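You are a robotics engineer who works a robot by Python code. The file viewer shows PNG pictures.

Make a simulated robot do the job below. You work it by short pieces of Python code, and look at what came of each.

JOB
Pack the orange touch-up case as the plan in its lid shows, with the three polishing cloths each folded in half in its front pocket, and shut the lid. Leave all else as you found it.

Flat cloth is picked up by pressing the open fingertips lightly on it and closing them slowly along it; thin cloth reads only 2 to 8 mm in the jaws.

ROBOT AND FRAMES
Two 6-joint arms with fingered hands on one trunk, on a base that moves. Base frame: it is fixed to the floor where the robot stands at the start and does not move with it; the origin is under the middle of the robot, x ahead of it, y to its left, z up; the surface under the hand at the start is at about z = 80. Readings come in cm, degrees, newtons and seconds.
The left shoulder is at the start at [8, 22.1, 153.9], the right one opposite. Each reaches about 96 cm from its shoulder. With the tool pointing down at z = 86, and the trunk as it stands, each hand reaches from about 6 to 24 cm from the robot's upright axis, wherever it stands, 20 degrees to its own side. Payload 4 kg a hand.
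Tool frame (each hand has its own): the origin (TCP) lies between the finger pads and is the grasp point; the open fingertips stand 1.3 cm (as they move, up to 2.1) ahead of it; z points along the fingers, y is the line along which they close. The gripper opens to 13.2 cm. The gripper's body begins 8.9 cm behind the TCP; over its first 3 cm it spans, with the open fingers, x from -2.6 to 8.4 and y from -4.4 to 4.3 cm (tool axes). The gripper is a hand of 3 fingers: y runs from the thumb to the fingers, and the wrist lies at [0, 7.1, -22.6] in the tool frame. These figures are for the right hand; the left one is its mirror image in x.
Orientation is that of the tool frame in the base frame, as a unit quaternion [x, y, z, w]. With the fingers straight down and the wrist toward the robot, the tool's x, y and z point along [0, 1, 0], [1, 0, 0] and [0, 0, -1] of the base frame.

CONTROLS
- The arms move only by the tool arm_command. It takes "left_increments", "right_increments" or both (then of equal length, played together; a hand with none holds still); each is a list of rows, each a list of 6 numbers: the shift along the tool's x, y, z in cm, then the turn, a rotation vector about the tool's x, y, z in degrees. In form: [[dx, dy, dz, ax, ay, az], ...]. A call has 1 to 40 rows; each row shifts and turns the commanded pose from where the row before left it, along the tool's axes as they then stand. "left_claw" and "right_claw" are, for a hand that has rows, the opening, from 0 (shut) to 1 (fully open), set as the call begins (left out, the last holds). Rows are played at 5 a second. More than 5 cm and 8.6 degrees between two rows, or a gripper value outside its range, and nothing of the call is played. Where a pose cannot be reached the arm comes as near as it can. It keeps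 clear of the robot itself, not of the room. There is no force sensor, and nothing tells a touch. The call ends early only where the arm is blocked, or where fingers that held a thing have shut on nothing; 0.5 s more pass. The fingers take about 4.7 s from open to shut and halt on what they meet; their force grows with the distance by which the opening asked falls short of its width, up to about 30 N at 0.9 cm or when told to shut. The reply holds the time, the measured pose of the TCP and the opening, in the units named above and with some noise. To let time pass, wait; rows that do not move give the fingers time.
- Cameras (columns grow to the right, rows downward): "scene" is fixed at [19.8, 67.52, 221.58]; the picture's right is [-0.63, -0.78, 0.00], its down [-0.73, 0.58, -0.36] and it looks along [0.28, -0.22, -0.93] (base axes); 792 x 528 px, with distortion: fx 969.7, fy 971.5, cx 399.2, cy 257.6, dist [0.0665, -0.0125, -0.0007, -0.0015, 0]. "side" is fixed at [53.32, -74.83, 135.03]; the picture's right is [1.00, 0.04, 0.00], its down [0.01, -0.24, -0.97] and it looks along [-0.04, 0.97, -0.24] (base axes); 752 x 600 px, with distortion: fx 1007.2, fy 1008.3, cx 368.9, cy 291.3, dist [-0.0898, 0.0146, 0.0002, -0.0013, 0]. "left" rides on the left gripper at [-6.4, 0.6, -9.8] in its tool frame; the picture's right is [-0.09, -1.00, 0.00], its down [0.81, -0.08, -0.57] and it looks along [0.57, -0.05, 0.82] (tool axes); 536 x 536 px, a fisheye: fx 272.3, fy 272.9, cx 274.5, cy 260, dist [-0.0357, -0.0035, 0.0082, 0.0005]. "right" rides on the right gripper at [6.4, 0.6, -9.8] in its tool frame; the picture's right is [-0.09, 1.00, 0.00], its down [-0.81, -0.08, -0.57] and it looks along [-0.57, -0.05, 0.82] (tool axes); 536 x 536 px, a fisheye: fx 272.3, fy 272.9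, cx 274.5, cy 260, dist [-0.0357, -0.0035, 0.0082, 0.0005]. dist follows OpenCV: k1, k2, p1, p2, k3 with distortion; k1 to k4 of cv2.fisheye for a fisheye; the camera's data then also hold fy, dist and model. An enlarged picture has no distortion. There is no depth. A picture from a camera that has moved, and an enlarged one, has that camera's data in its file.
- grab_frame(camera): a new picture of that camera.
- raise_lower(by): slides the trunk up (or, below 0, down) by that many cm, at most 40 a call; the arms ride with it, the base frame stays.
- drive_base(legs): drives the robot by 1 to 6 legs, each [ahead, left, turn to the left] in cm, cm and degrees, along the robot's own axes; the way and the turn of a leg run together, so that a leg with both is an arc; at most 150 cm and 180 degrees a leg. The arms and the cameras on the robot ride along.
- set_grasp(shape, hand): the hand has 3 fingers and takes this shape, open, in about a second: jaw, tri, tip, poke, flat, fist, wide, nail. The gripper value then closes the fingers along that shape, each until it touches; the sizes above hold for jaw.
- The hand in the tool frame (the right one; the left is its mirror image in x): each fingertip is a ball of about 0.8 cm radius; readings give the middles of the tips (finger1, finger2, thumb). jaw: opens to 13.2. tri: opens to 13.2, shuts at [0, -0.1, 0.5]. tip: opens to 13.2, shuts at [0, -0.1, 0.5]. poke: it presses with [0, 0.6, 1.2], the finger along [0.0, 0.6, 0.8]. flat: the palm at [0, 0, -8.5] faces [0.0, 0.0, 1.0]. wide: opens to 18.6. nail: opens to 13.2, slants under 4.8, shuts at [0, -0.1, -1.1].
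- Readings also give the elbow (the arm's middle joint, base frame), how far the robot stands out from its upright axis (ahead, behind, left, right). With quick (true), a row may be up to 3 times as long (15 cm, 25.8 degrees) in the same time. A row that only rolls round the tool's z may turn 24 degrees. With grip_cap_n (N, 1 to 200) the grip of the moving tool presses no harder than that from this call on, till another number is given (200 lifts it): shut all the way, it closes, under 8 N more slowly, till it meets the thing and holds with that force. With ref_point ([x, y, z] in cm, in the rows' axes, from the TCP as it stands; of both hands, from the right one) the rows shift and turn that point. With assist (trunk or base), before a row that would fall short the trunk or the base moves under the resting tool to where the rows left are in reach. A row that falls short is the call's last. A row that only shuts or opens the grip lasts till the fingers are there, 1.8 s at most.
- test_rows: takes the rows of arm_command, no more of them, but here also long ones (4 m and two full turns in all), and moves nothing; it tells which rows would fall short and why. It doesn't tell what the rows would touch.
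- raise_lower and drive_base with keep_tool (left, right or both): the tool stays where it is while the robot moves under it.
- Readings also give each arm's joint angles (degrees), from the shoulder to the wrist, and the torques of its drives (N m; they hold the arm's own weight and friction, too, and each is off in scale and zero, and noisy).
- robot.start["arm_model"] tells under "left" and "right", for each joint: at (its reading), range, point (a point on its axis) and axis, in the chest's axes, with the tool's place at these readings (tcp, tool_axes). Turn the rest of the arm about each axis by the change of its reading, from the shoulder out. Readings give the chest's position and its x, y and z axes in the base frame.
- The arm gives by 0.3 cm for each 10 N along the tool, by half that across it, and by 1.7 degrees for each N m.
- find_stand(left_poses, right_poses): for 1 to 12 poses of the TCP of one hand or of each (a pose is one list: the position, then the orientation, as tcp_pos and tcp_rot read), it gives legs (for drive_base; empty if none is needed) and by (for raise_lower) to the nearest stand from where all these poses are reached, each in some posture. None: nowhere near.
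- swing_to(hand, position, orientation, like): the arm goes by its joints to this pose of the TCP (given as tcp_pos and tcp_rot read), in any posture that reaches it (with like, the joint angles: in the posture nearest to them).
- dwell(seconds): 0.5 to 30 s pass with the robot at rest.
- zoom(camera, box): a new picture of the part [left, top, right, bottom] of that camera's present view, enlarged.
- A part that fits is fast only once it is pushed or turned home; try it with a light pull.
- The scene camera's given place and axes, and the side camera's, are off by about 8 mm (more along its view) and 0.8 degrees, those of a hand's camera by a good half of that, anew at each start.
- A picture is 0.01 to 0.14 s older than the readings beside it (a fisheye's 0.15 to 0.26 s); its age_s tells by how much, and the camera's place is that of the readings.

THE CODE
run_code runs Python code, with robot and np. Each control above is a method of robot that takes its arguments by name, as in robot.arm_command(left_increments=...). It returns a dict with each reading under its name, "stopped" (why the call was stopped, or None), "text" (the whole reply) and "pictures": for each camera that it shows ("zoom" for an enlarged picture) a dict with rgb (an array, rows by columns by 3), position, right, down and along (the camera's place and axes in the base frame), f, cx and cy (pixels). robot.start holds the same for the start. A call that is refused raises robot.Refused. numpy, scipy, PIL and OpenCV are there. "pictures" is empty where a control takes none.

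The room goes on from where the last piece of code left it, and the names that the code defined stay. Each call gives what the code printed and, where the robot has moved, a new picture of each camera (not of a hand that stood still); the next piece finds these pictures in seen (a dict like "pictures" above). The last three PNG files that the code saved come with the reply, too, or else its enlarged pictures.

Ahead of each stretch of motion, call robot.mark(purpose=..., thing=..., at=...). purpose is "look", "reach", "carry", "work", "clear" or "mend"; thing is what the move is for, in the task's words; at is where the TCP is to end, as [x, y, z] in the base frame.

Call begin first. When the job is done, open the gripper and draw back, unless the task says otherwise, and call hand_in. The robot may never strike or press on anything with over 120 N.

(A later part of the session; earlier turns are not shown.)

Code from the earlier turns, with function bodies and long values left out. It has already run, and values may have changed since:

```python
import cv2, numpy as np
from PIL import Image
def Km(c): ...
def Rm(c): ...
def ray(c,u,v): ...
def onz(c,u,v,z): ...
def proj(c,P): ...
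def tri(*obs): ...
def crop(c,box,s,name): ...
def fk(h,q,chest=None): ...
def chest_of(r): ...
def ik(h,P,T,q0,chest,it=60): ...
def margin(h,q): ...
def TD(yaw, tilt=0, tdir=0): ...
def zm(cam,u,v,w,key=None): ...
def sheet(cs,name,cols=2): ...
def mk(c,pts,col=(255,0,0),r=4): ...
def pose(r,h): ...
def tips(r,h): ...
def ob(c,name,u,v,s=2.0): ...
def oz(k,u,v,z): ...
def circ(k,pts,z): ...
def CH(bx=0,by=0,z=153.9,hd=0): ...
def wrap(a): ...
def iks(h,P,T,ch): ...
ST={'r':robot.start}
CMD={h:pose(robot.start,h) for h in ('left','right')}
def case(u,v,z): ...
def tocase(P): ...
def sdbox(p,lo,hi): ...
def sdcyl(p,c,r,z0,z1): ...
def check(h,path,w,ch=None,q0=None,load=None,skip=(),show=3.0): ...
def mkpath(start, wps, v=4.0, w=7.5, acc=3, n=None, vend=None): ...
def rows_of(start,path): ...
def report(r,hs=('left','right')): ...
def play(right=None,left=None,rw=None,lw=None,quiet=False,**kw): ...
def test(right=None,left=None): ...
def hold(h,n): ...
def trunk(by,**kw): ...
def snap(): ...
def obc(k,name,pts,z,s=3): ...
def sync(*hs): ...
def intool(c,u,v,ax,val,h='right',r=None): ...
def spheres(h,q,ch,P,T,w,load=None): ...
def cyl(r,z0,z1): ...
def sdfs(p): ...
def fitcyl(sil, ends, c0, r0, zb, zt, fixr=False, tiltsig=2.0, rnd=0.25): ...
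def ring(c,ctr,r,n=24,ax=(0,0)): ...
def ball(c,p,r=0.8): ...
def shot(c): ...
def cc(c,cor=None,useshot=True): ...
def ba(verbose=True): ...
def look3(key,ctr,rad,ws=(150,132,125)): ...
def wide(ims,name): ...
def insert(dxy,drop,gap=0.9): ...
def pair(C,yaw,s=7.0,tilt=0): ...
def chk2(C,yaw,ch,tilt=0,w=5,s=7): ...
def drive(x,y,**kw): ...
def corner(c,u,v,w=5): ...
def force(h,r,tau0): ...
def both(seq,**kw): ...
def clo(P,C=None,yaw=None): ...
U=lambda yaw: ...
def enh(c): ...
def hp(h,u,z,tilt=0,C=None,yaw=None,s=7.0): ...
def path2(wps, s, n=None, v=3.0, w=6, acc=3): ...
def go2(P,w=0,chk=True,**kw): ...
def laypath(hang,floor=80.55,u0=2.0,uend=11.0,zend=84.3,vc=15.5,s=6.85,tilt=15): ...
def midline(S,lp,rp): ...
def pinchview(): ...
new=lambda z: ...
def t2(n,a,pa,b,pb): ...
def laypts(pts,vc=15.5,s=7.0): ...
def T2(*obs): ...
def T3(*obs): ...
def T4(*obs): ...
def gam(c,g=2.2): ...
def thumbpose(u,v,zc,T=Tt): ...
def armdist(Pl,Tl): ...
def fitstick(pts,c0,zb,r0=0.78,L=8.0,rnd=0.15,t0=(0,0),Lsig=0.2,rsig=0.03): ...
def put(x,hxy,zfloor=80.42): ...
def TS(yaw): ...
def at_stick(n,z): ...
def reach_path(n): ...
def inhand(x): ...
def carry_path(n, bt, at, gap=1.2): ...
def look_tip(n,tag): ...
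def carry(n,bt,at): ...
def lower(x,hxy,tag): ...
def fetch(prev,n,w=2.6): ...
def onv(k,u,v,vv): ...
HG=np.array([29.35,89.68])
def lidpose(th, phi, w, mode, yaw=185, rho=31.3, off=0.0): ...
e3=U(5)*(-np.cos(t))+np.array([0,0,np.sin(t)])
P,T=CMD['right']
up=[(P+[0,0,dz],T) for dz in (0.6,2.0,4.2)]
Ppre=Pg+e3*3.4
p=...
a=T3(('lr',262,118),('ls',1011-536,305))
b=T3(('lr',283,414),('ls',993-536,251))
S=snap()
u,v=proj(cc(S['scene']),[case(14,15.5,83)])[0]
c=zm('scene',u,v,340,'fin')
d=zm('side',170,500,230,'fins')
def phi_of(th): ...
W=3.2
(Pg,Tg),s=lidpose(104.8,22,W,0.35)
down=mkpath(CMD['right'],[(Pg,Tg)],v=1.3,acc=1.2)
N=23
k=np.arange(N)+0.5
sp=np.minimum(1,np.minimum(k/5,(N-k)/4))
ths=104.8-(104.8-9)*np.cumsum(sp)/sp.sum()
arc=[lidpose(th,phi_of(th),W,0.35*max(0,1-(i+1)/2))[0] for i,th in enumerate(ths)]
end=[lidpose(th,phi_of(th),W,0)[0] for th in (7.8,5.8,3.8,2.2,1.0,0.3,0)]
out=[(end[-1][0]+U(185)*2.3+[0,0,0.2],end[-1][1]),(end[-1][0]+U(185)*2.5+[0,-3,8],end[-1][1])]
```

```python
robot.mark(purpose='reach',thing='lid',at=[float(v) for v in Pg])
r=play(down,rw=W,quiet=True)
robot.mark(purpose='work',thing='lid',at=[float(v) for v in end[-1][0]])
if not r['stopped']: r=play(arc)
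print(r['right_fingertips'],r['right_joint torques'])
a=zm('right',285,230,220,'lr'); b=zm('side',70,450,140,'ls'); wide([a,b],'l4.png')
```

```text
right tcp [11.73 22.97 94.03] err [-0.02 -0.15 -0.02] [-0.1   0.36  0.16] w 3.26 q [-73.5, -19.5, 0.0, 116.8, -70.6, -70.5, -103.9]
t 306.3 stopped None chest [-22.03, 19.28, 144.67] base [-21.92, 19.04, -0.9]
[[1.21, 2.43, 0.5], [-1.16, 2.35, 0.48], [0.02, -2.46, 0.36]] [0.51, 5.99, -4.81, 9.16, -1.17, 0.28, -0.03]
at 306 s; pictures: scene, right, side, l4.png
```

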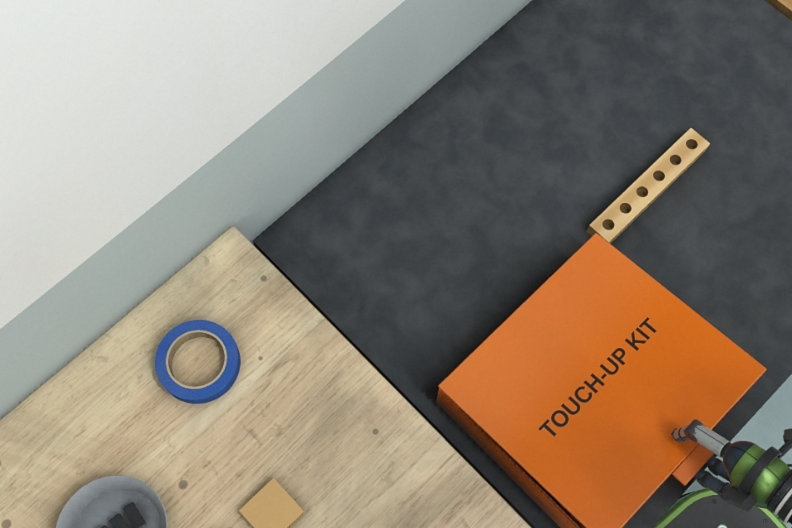

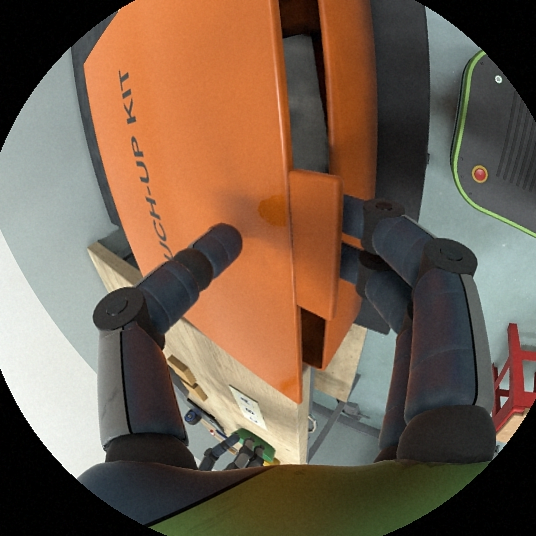

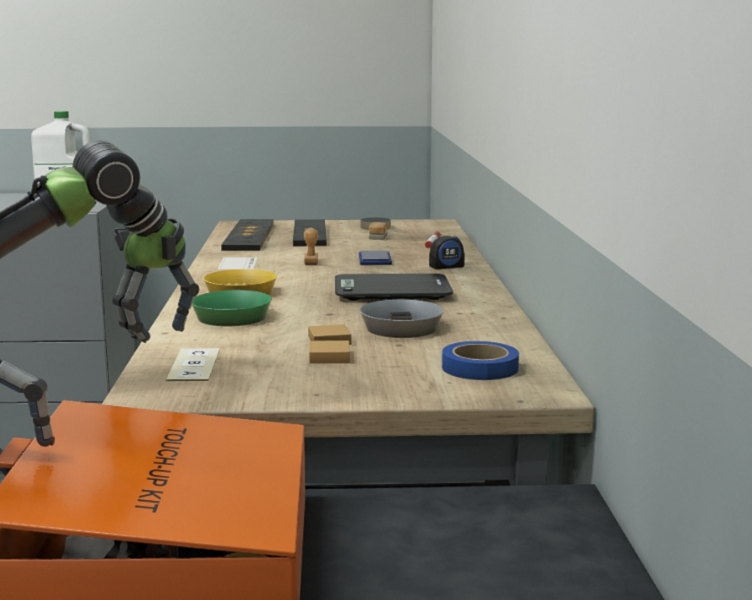

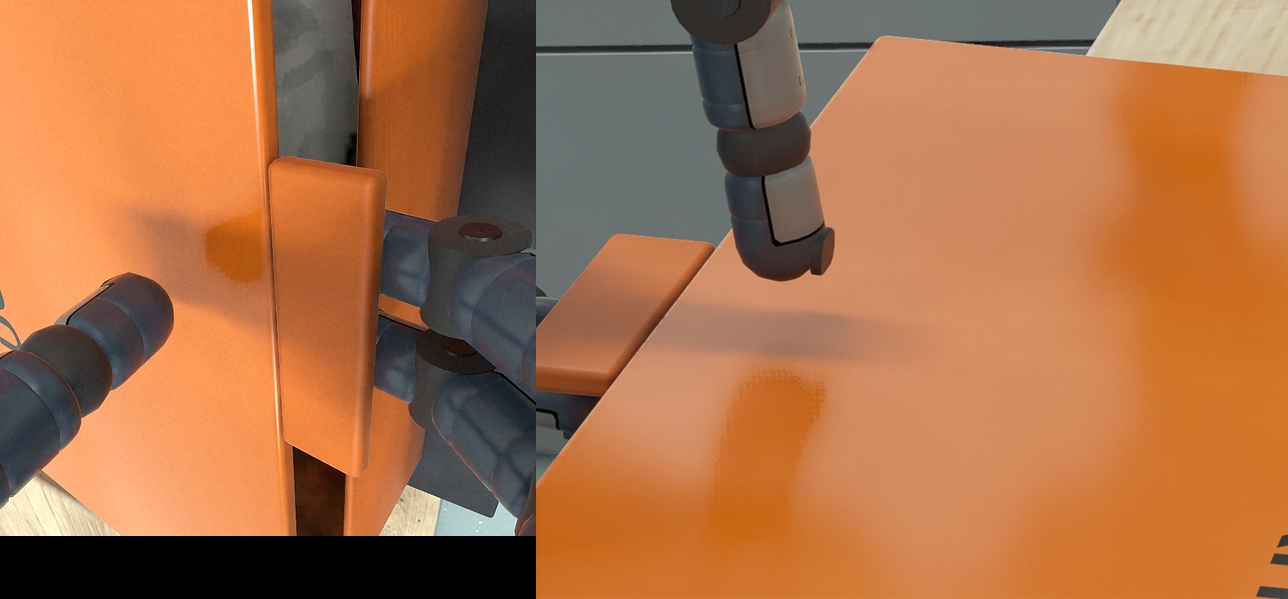

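```python
tau0=np.array(ST['r']['right_joint torques'])
r=play(end)
print(force('right',r,tau0)[0].round(1),r['right_fingertips'],[tocase(t).round(2) for t in tips(r,'right')])
a=zm('right',285,230,220,'lr'); b=zm('side',70,500,160,'ls'); wide([a,b],'l5.png')
```

```text
right tcp [11.7  22.99 89.68] err [ 0.01 -0.13  0.02] [-0.17  0.05  0.23] w 3.2 q [-74.3, -19.3, 0.0, 108.7, -75.1, -68.7, -95.0]
t 308.1 stopped None chest [-22.02, 19.28, 144.67] base [-21.92, 19.04, -0.9]
[0.7 0.8 1.3] [[1.21, 2.43, 0.5], [-1.16, 2.35, 0.48], [0.02, -2.46, 0.36]] [array([-1.94, 14.65, 87.85]), array([-1.89, 17.02, 87.91]), array([ 1.94, 15.87, 90.83])]
at 308 s; pictures: scene, right, side, l5.png
```

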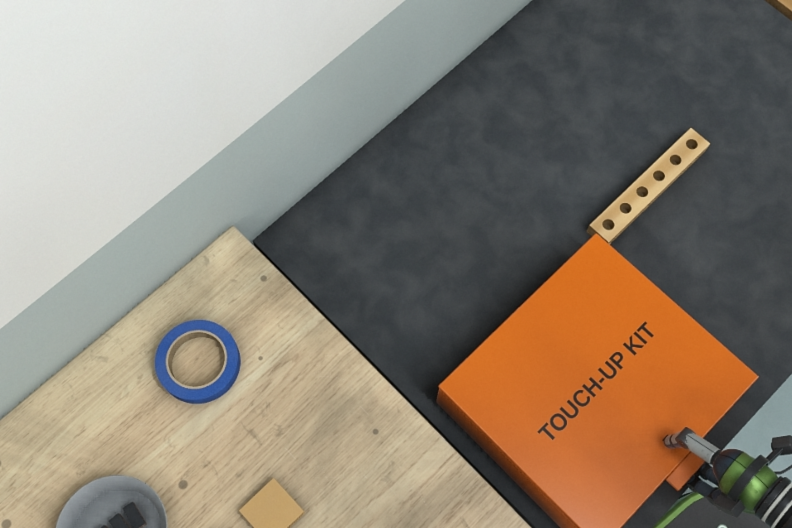

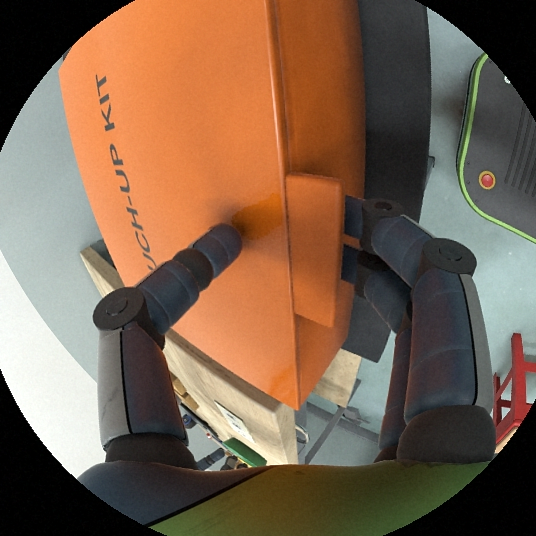

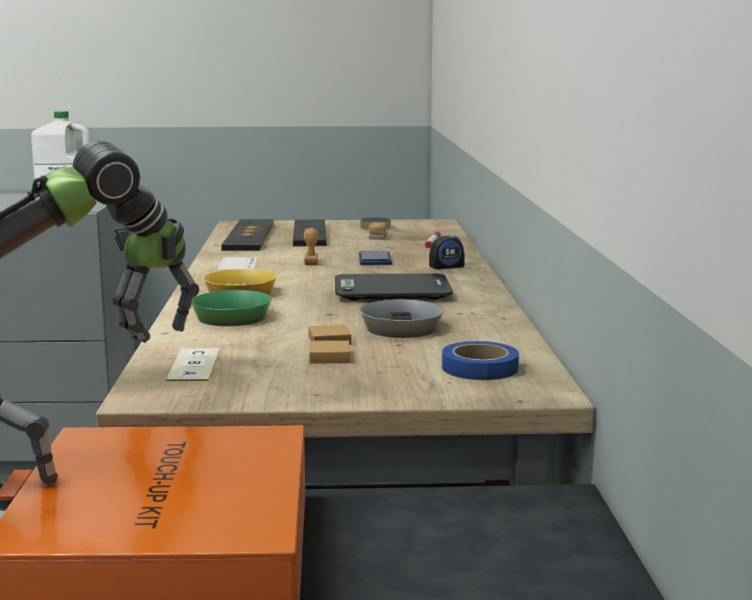

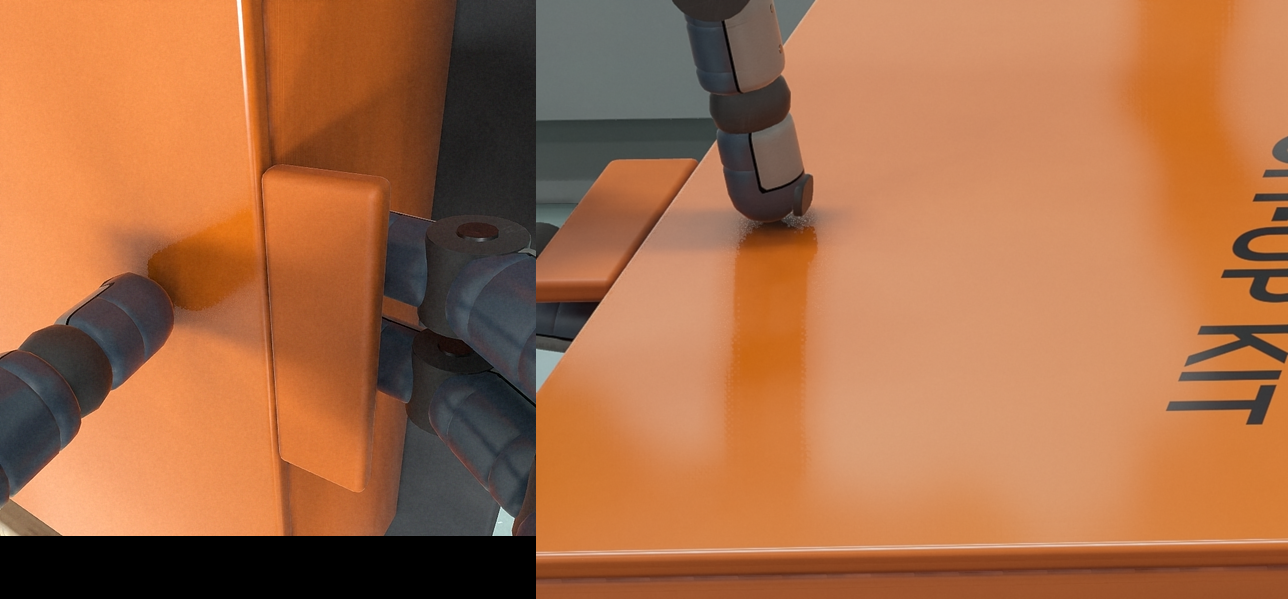

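```python
a=zm('side',63,560,125,'s1'); b=zm('side',255,555,125,'s2'); wide([a,b],'l6.png')
c=zm('right',280,100,130,'s3'); d=zm('right',300,370,100,'s4'); wide([c,d],'l7.png')
```

```text
at 308 s; pictures: l6.png, l7.png
```

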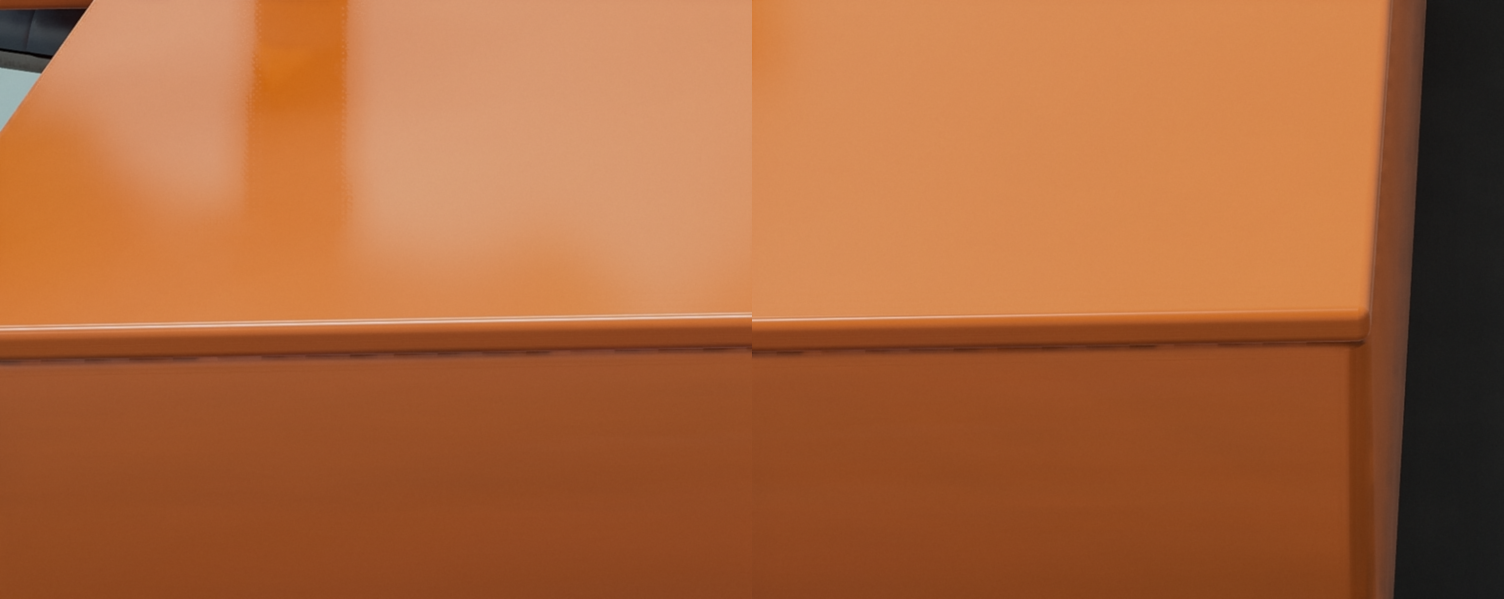

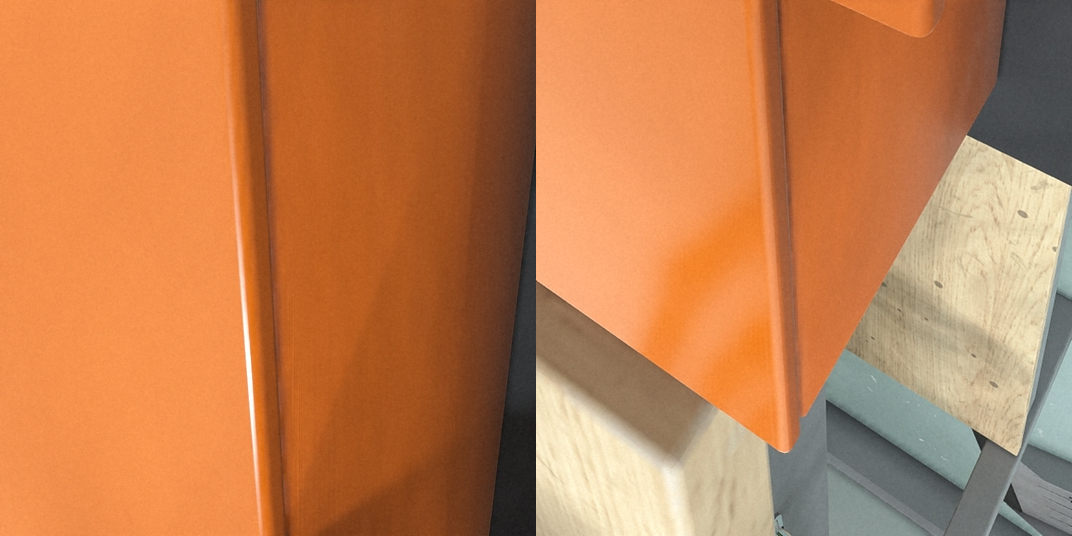

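```python
P,T=CMD['right']
first=[(P+U(185)*d+[0,0,dz],T) for d,dz in ((0.2,0.05),(0.7,0.15),(1.3,0.3),(1.8,0.7))]
Pe=np.array([9.0,11.0,103.0]); Te=TD(178,15,0)
p=first+mkpath(first[-1],[(P+U(185)*2.3+[0,-0.5,4.5],T),(Pe,Te)],v=2.8,w=5,acc=1.2,vend=3)
check('right',p,9,skip=('lid',),show=3)
txt=robot.test_rows(right_increments=rows_of(CMD['right'],p))['text']; print(txt)
if 'every row is in reach' in txt:
    robot.mark(purpose='clear',thing='lid',at=[float(v) for v in Pe])
    r=play(p,hold('left',len(p)),rw=13.2,lw=13.2)
```

```text
right 13 rows; ik err 0.01 margin 1 at 12 max dq 7.0 end q [ -53.  -27.    0.  146.  -42.  -82. -134.] {}
every row is in reach
right fingertips at the last pose, as now bent (base frame): [[6.8, 9.8, 101.8], [6.9, 12.2, 101.9], [11.5, 10.8, 103.2]]
right tcp [  9.01  10.94 103.  ] err [ 0.01 -0.06  0.  ] [ 0.08  0.05 -0.11] w 13.09 q [-53.7, -27.4, 0.0, 146.6, -42.2, -82.1, -133.6]
left tcp [16.97 61.11 97.01] err [-0.03  0.11  0.01] [ 0.15  0.06 -0.07] w 13.12 q [30.6, -9.3, 0.0, 127.1, -11.5, -79.1, -164.5]
t 311.2 stopped None chest [-22.02, 19.27, 144.67] base [-21.92, 19.04, -0.9]
at 311 s; pictures: scene, right, left, side
```

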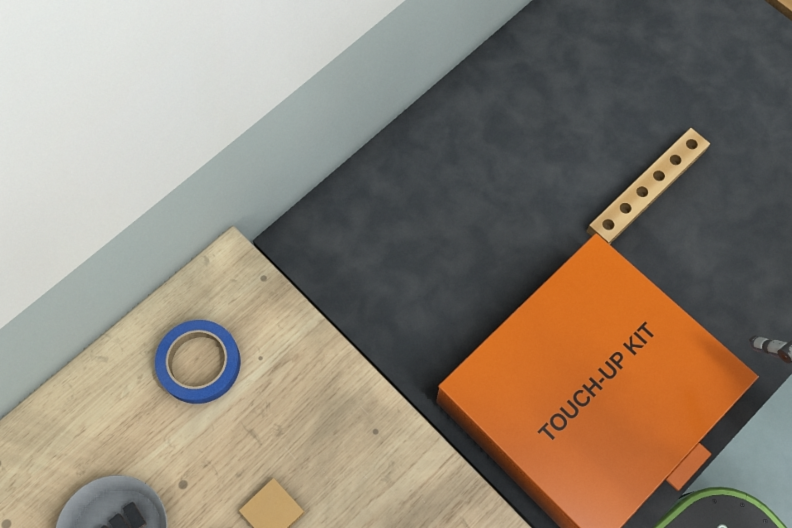

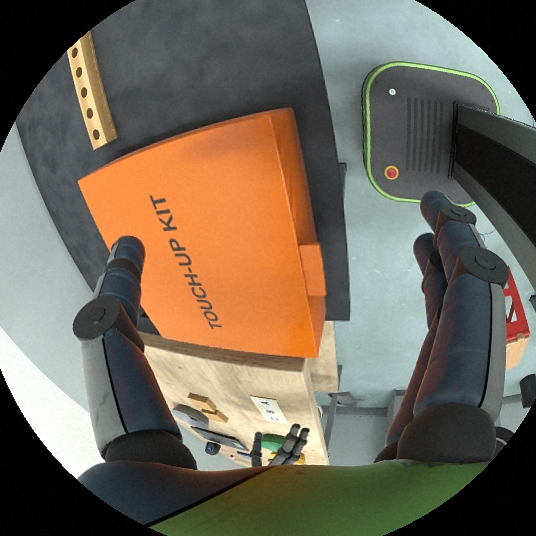

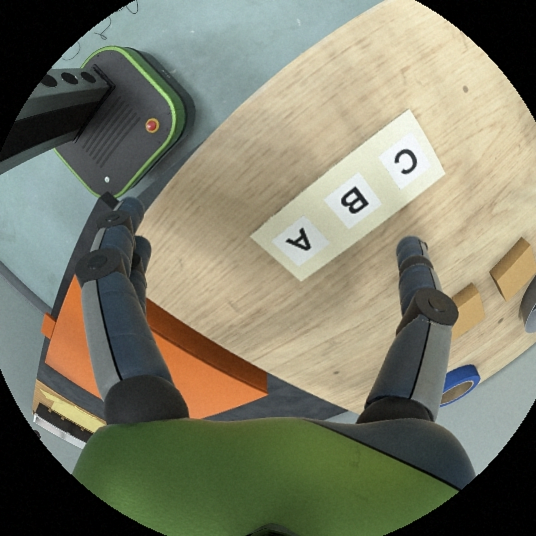

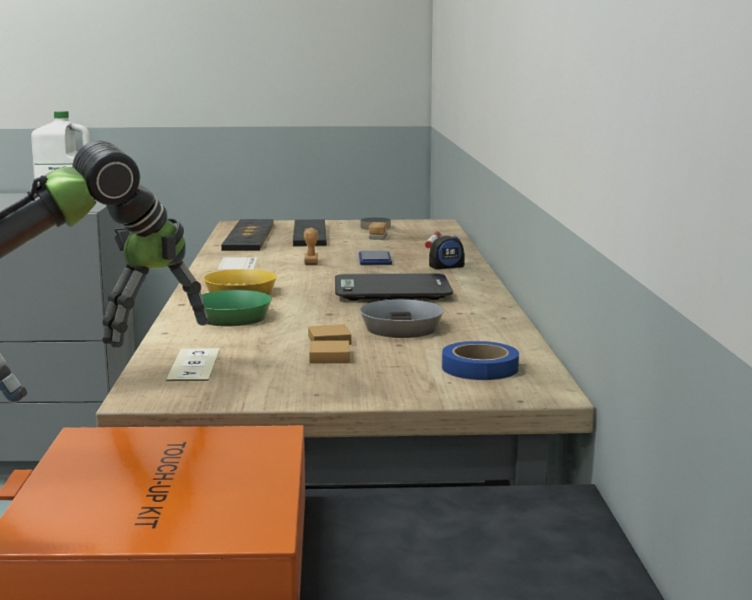

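```python
a=robot.start['pictures']['scene']['rgb']; b=seen['scene']['rgb']
c=robot.start['pictures']['side']['rgb']; d=seen['side']['rgb']
sheet([a,b,c,d],'cmp.png')
```

```text
at 311 s; pictures: cmp.png
```

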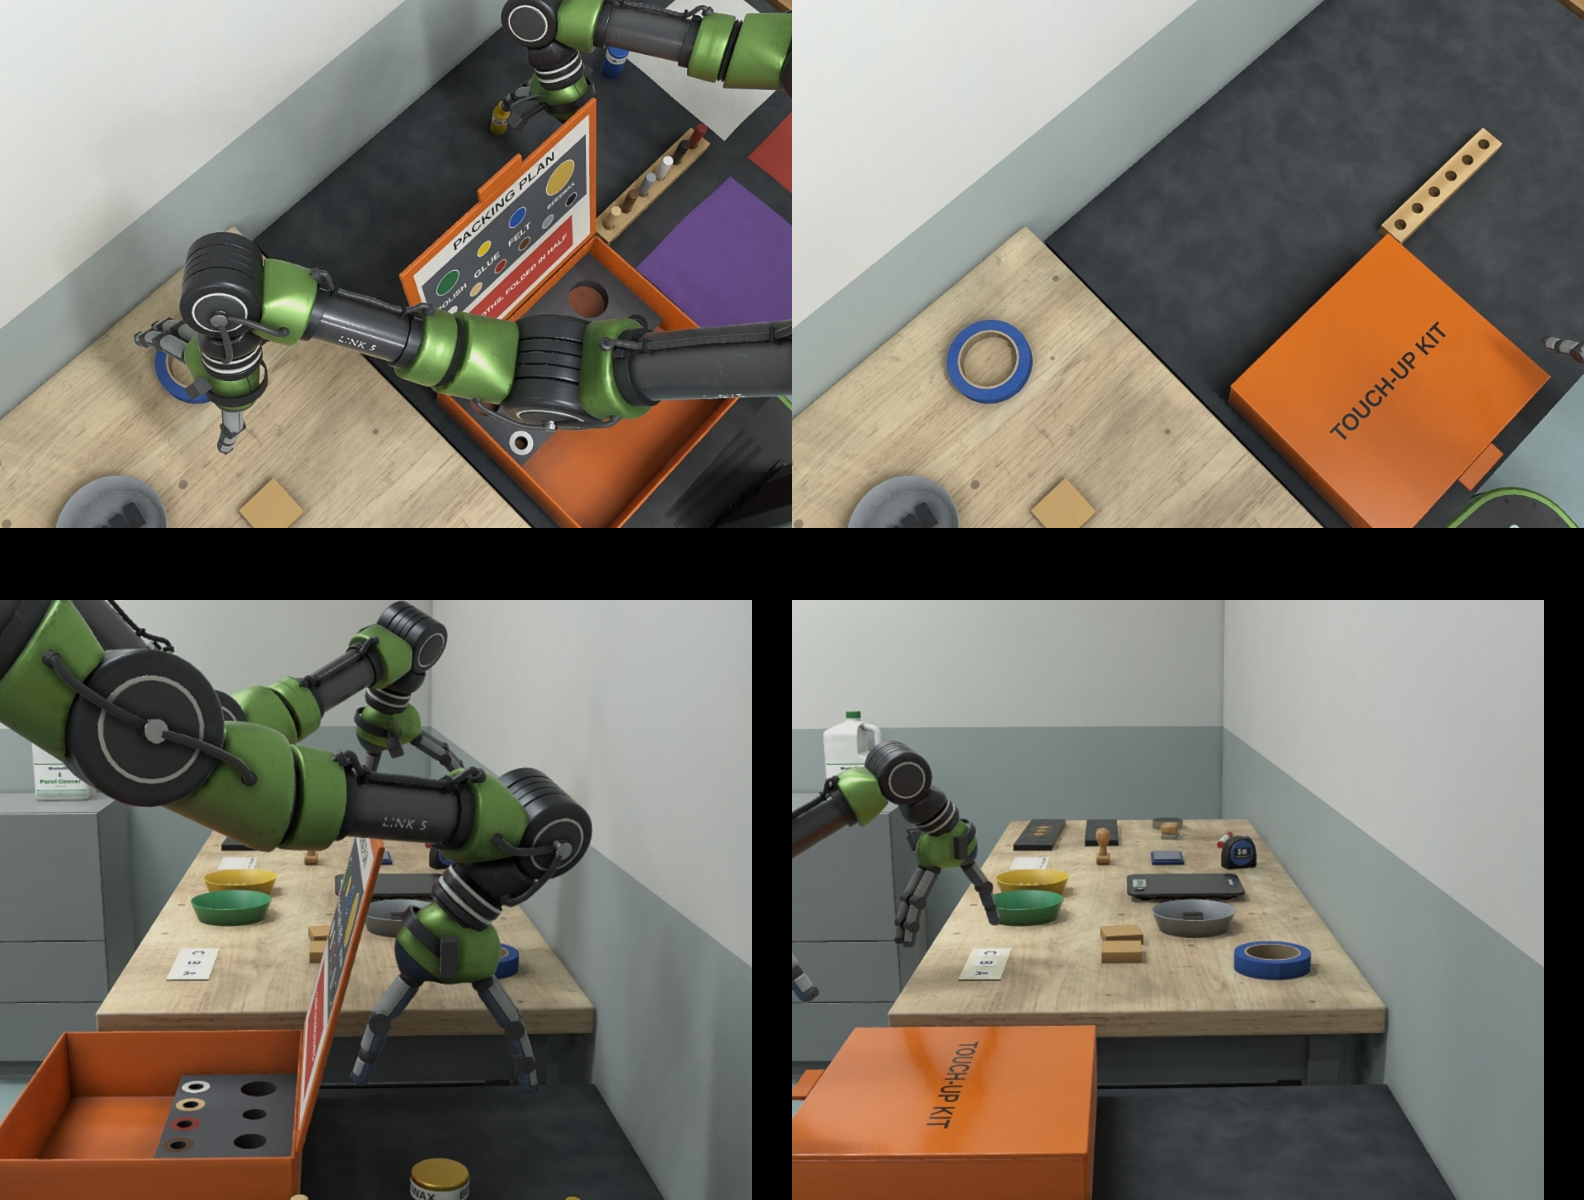

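Request:
hand_in()

```text
Handed in.
```

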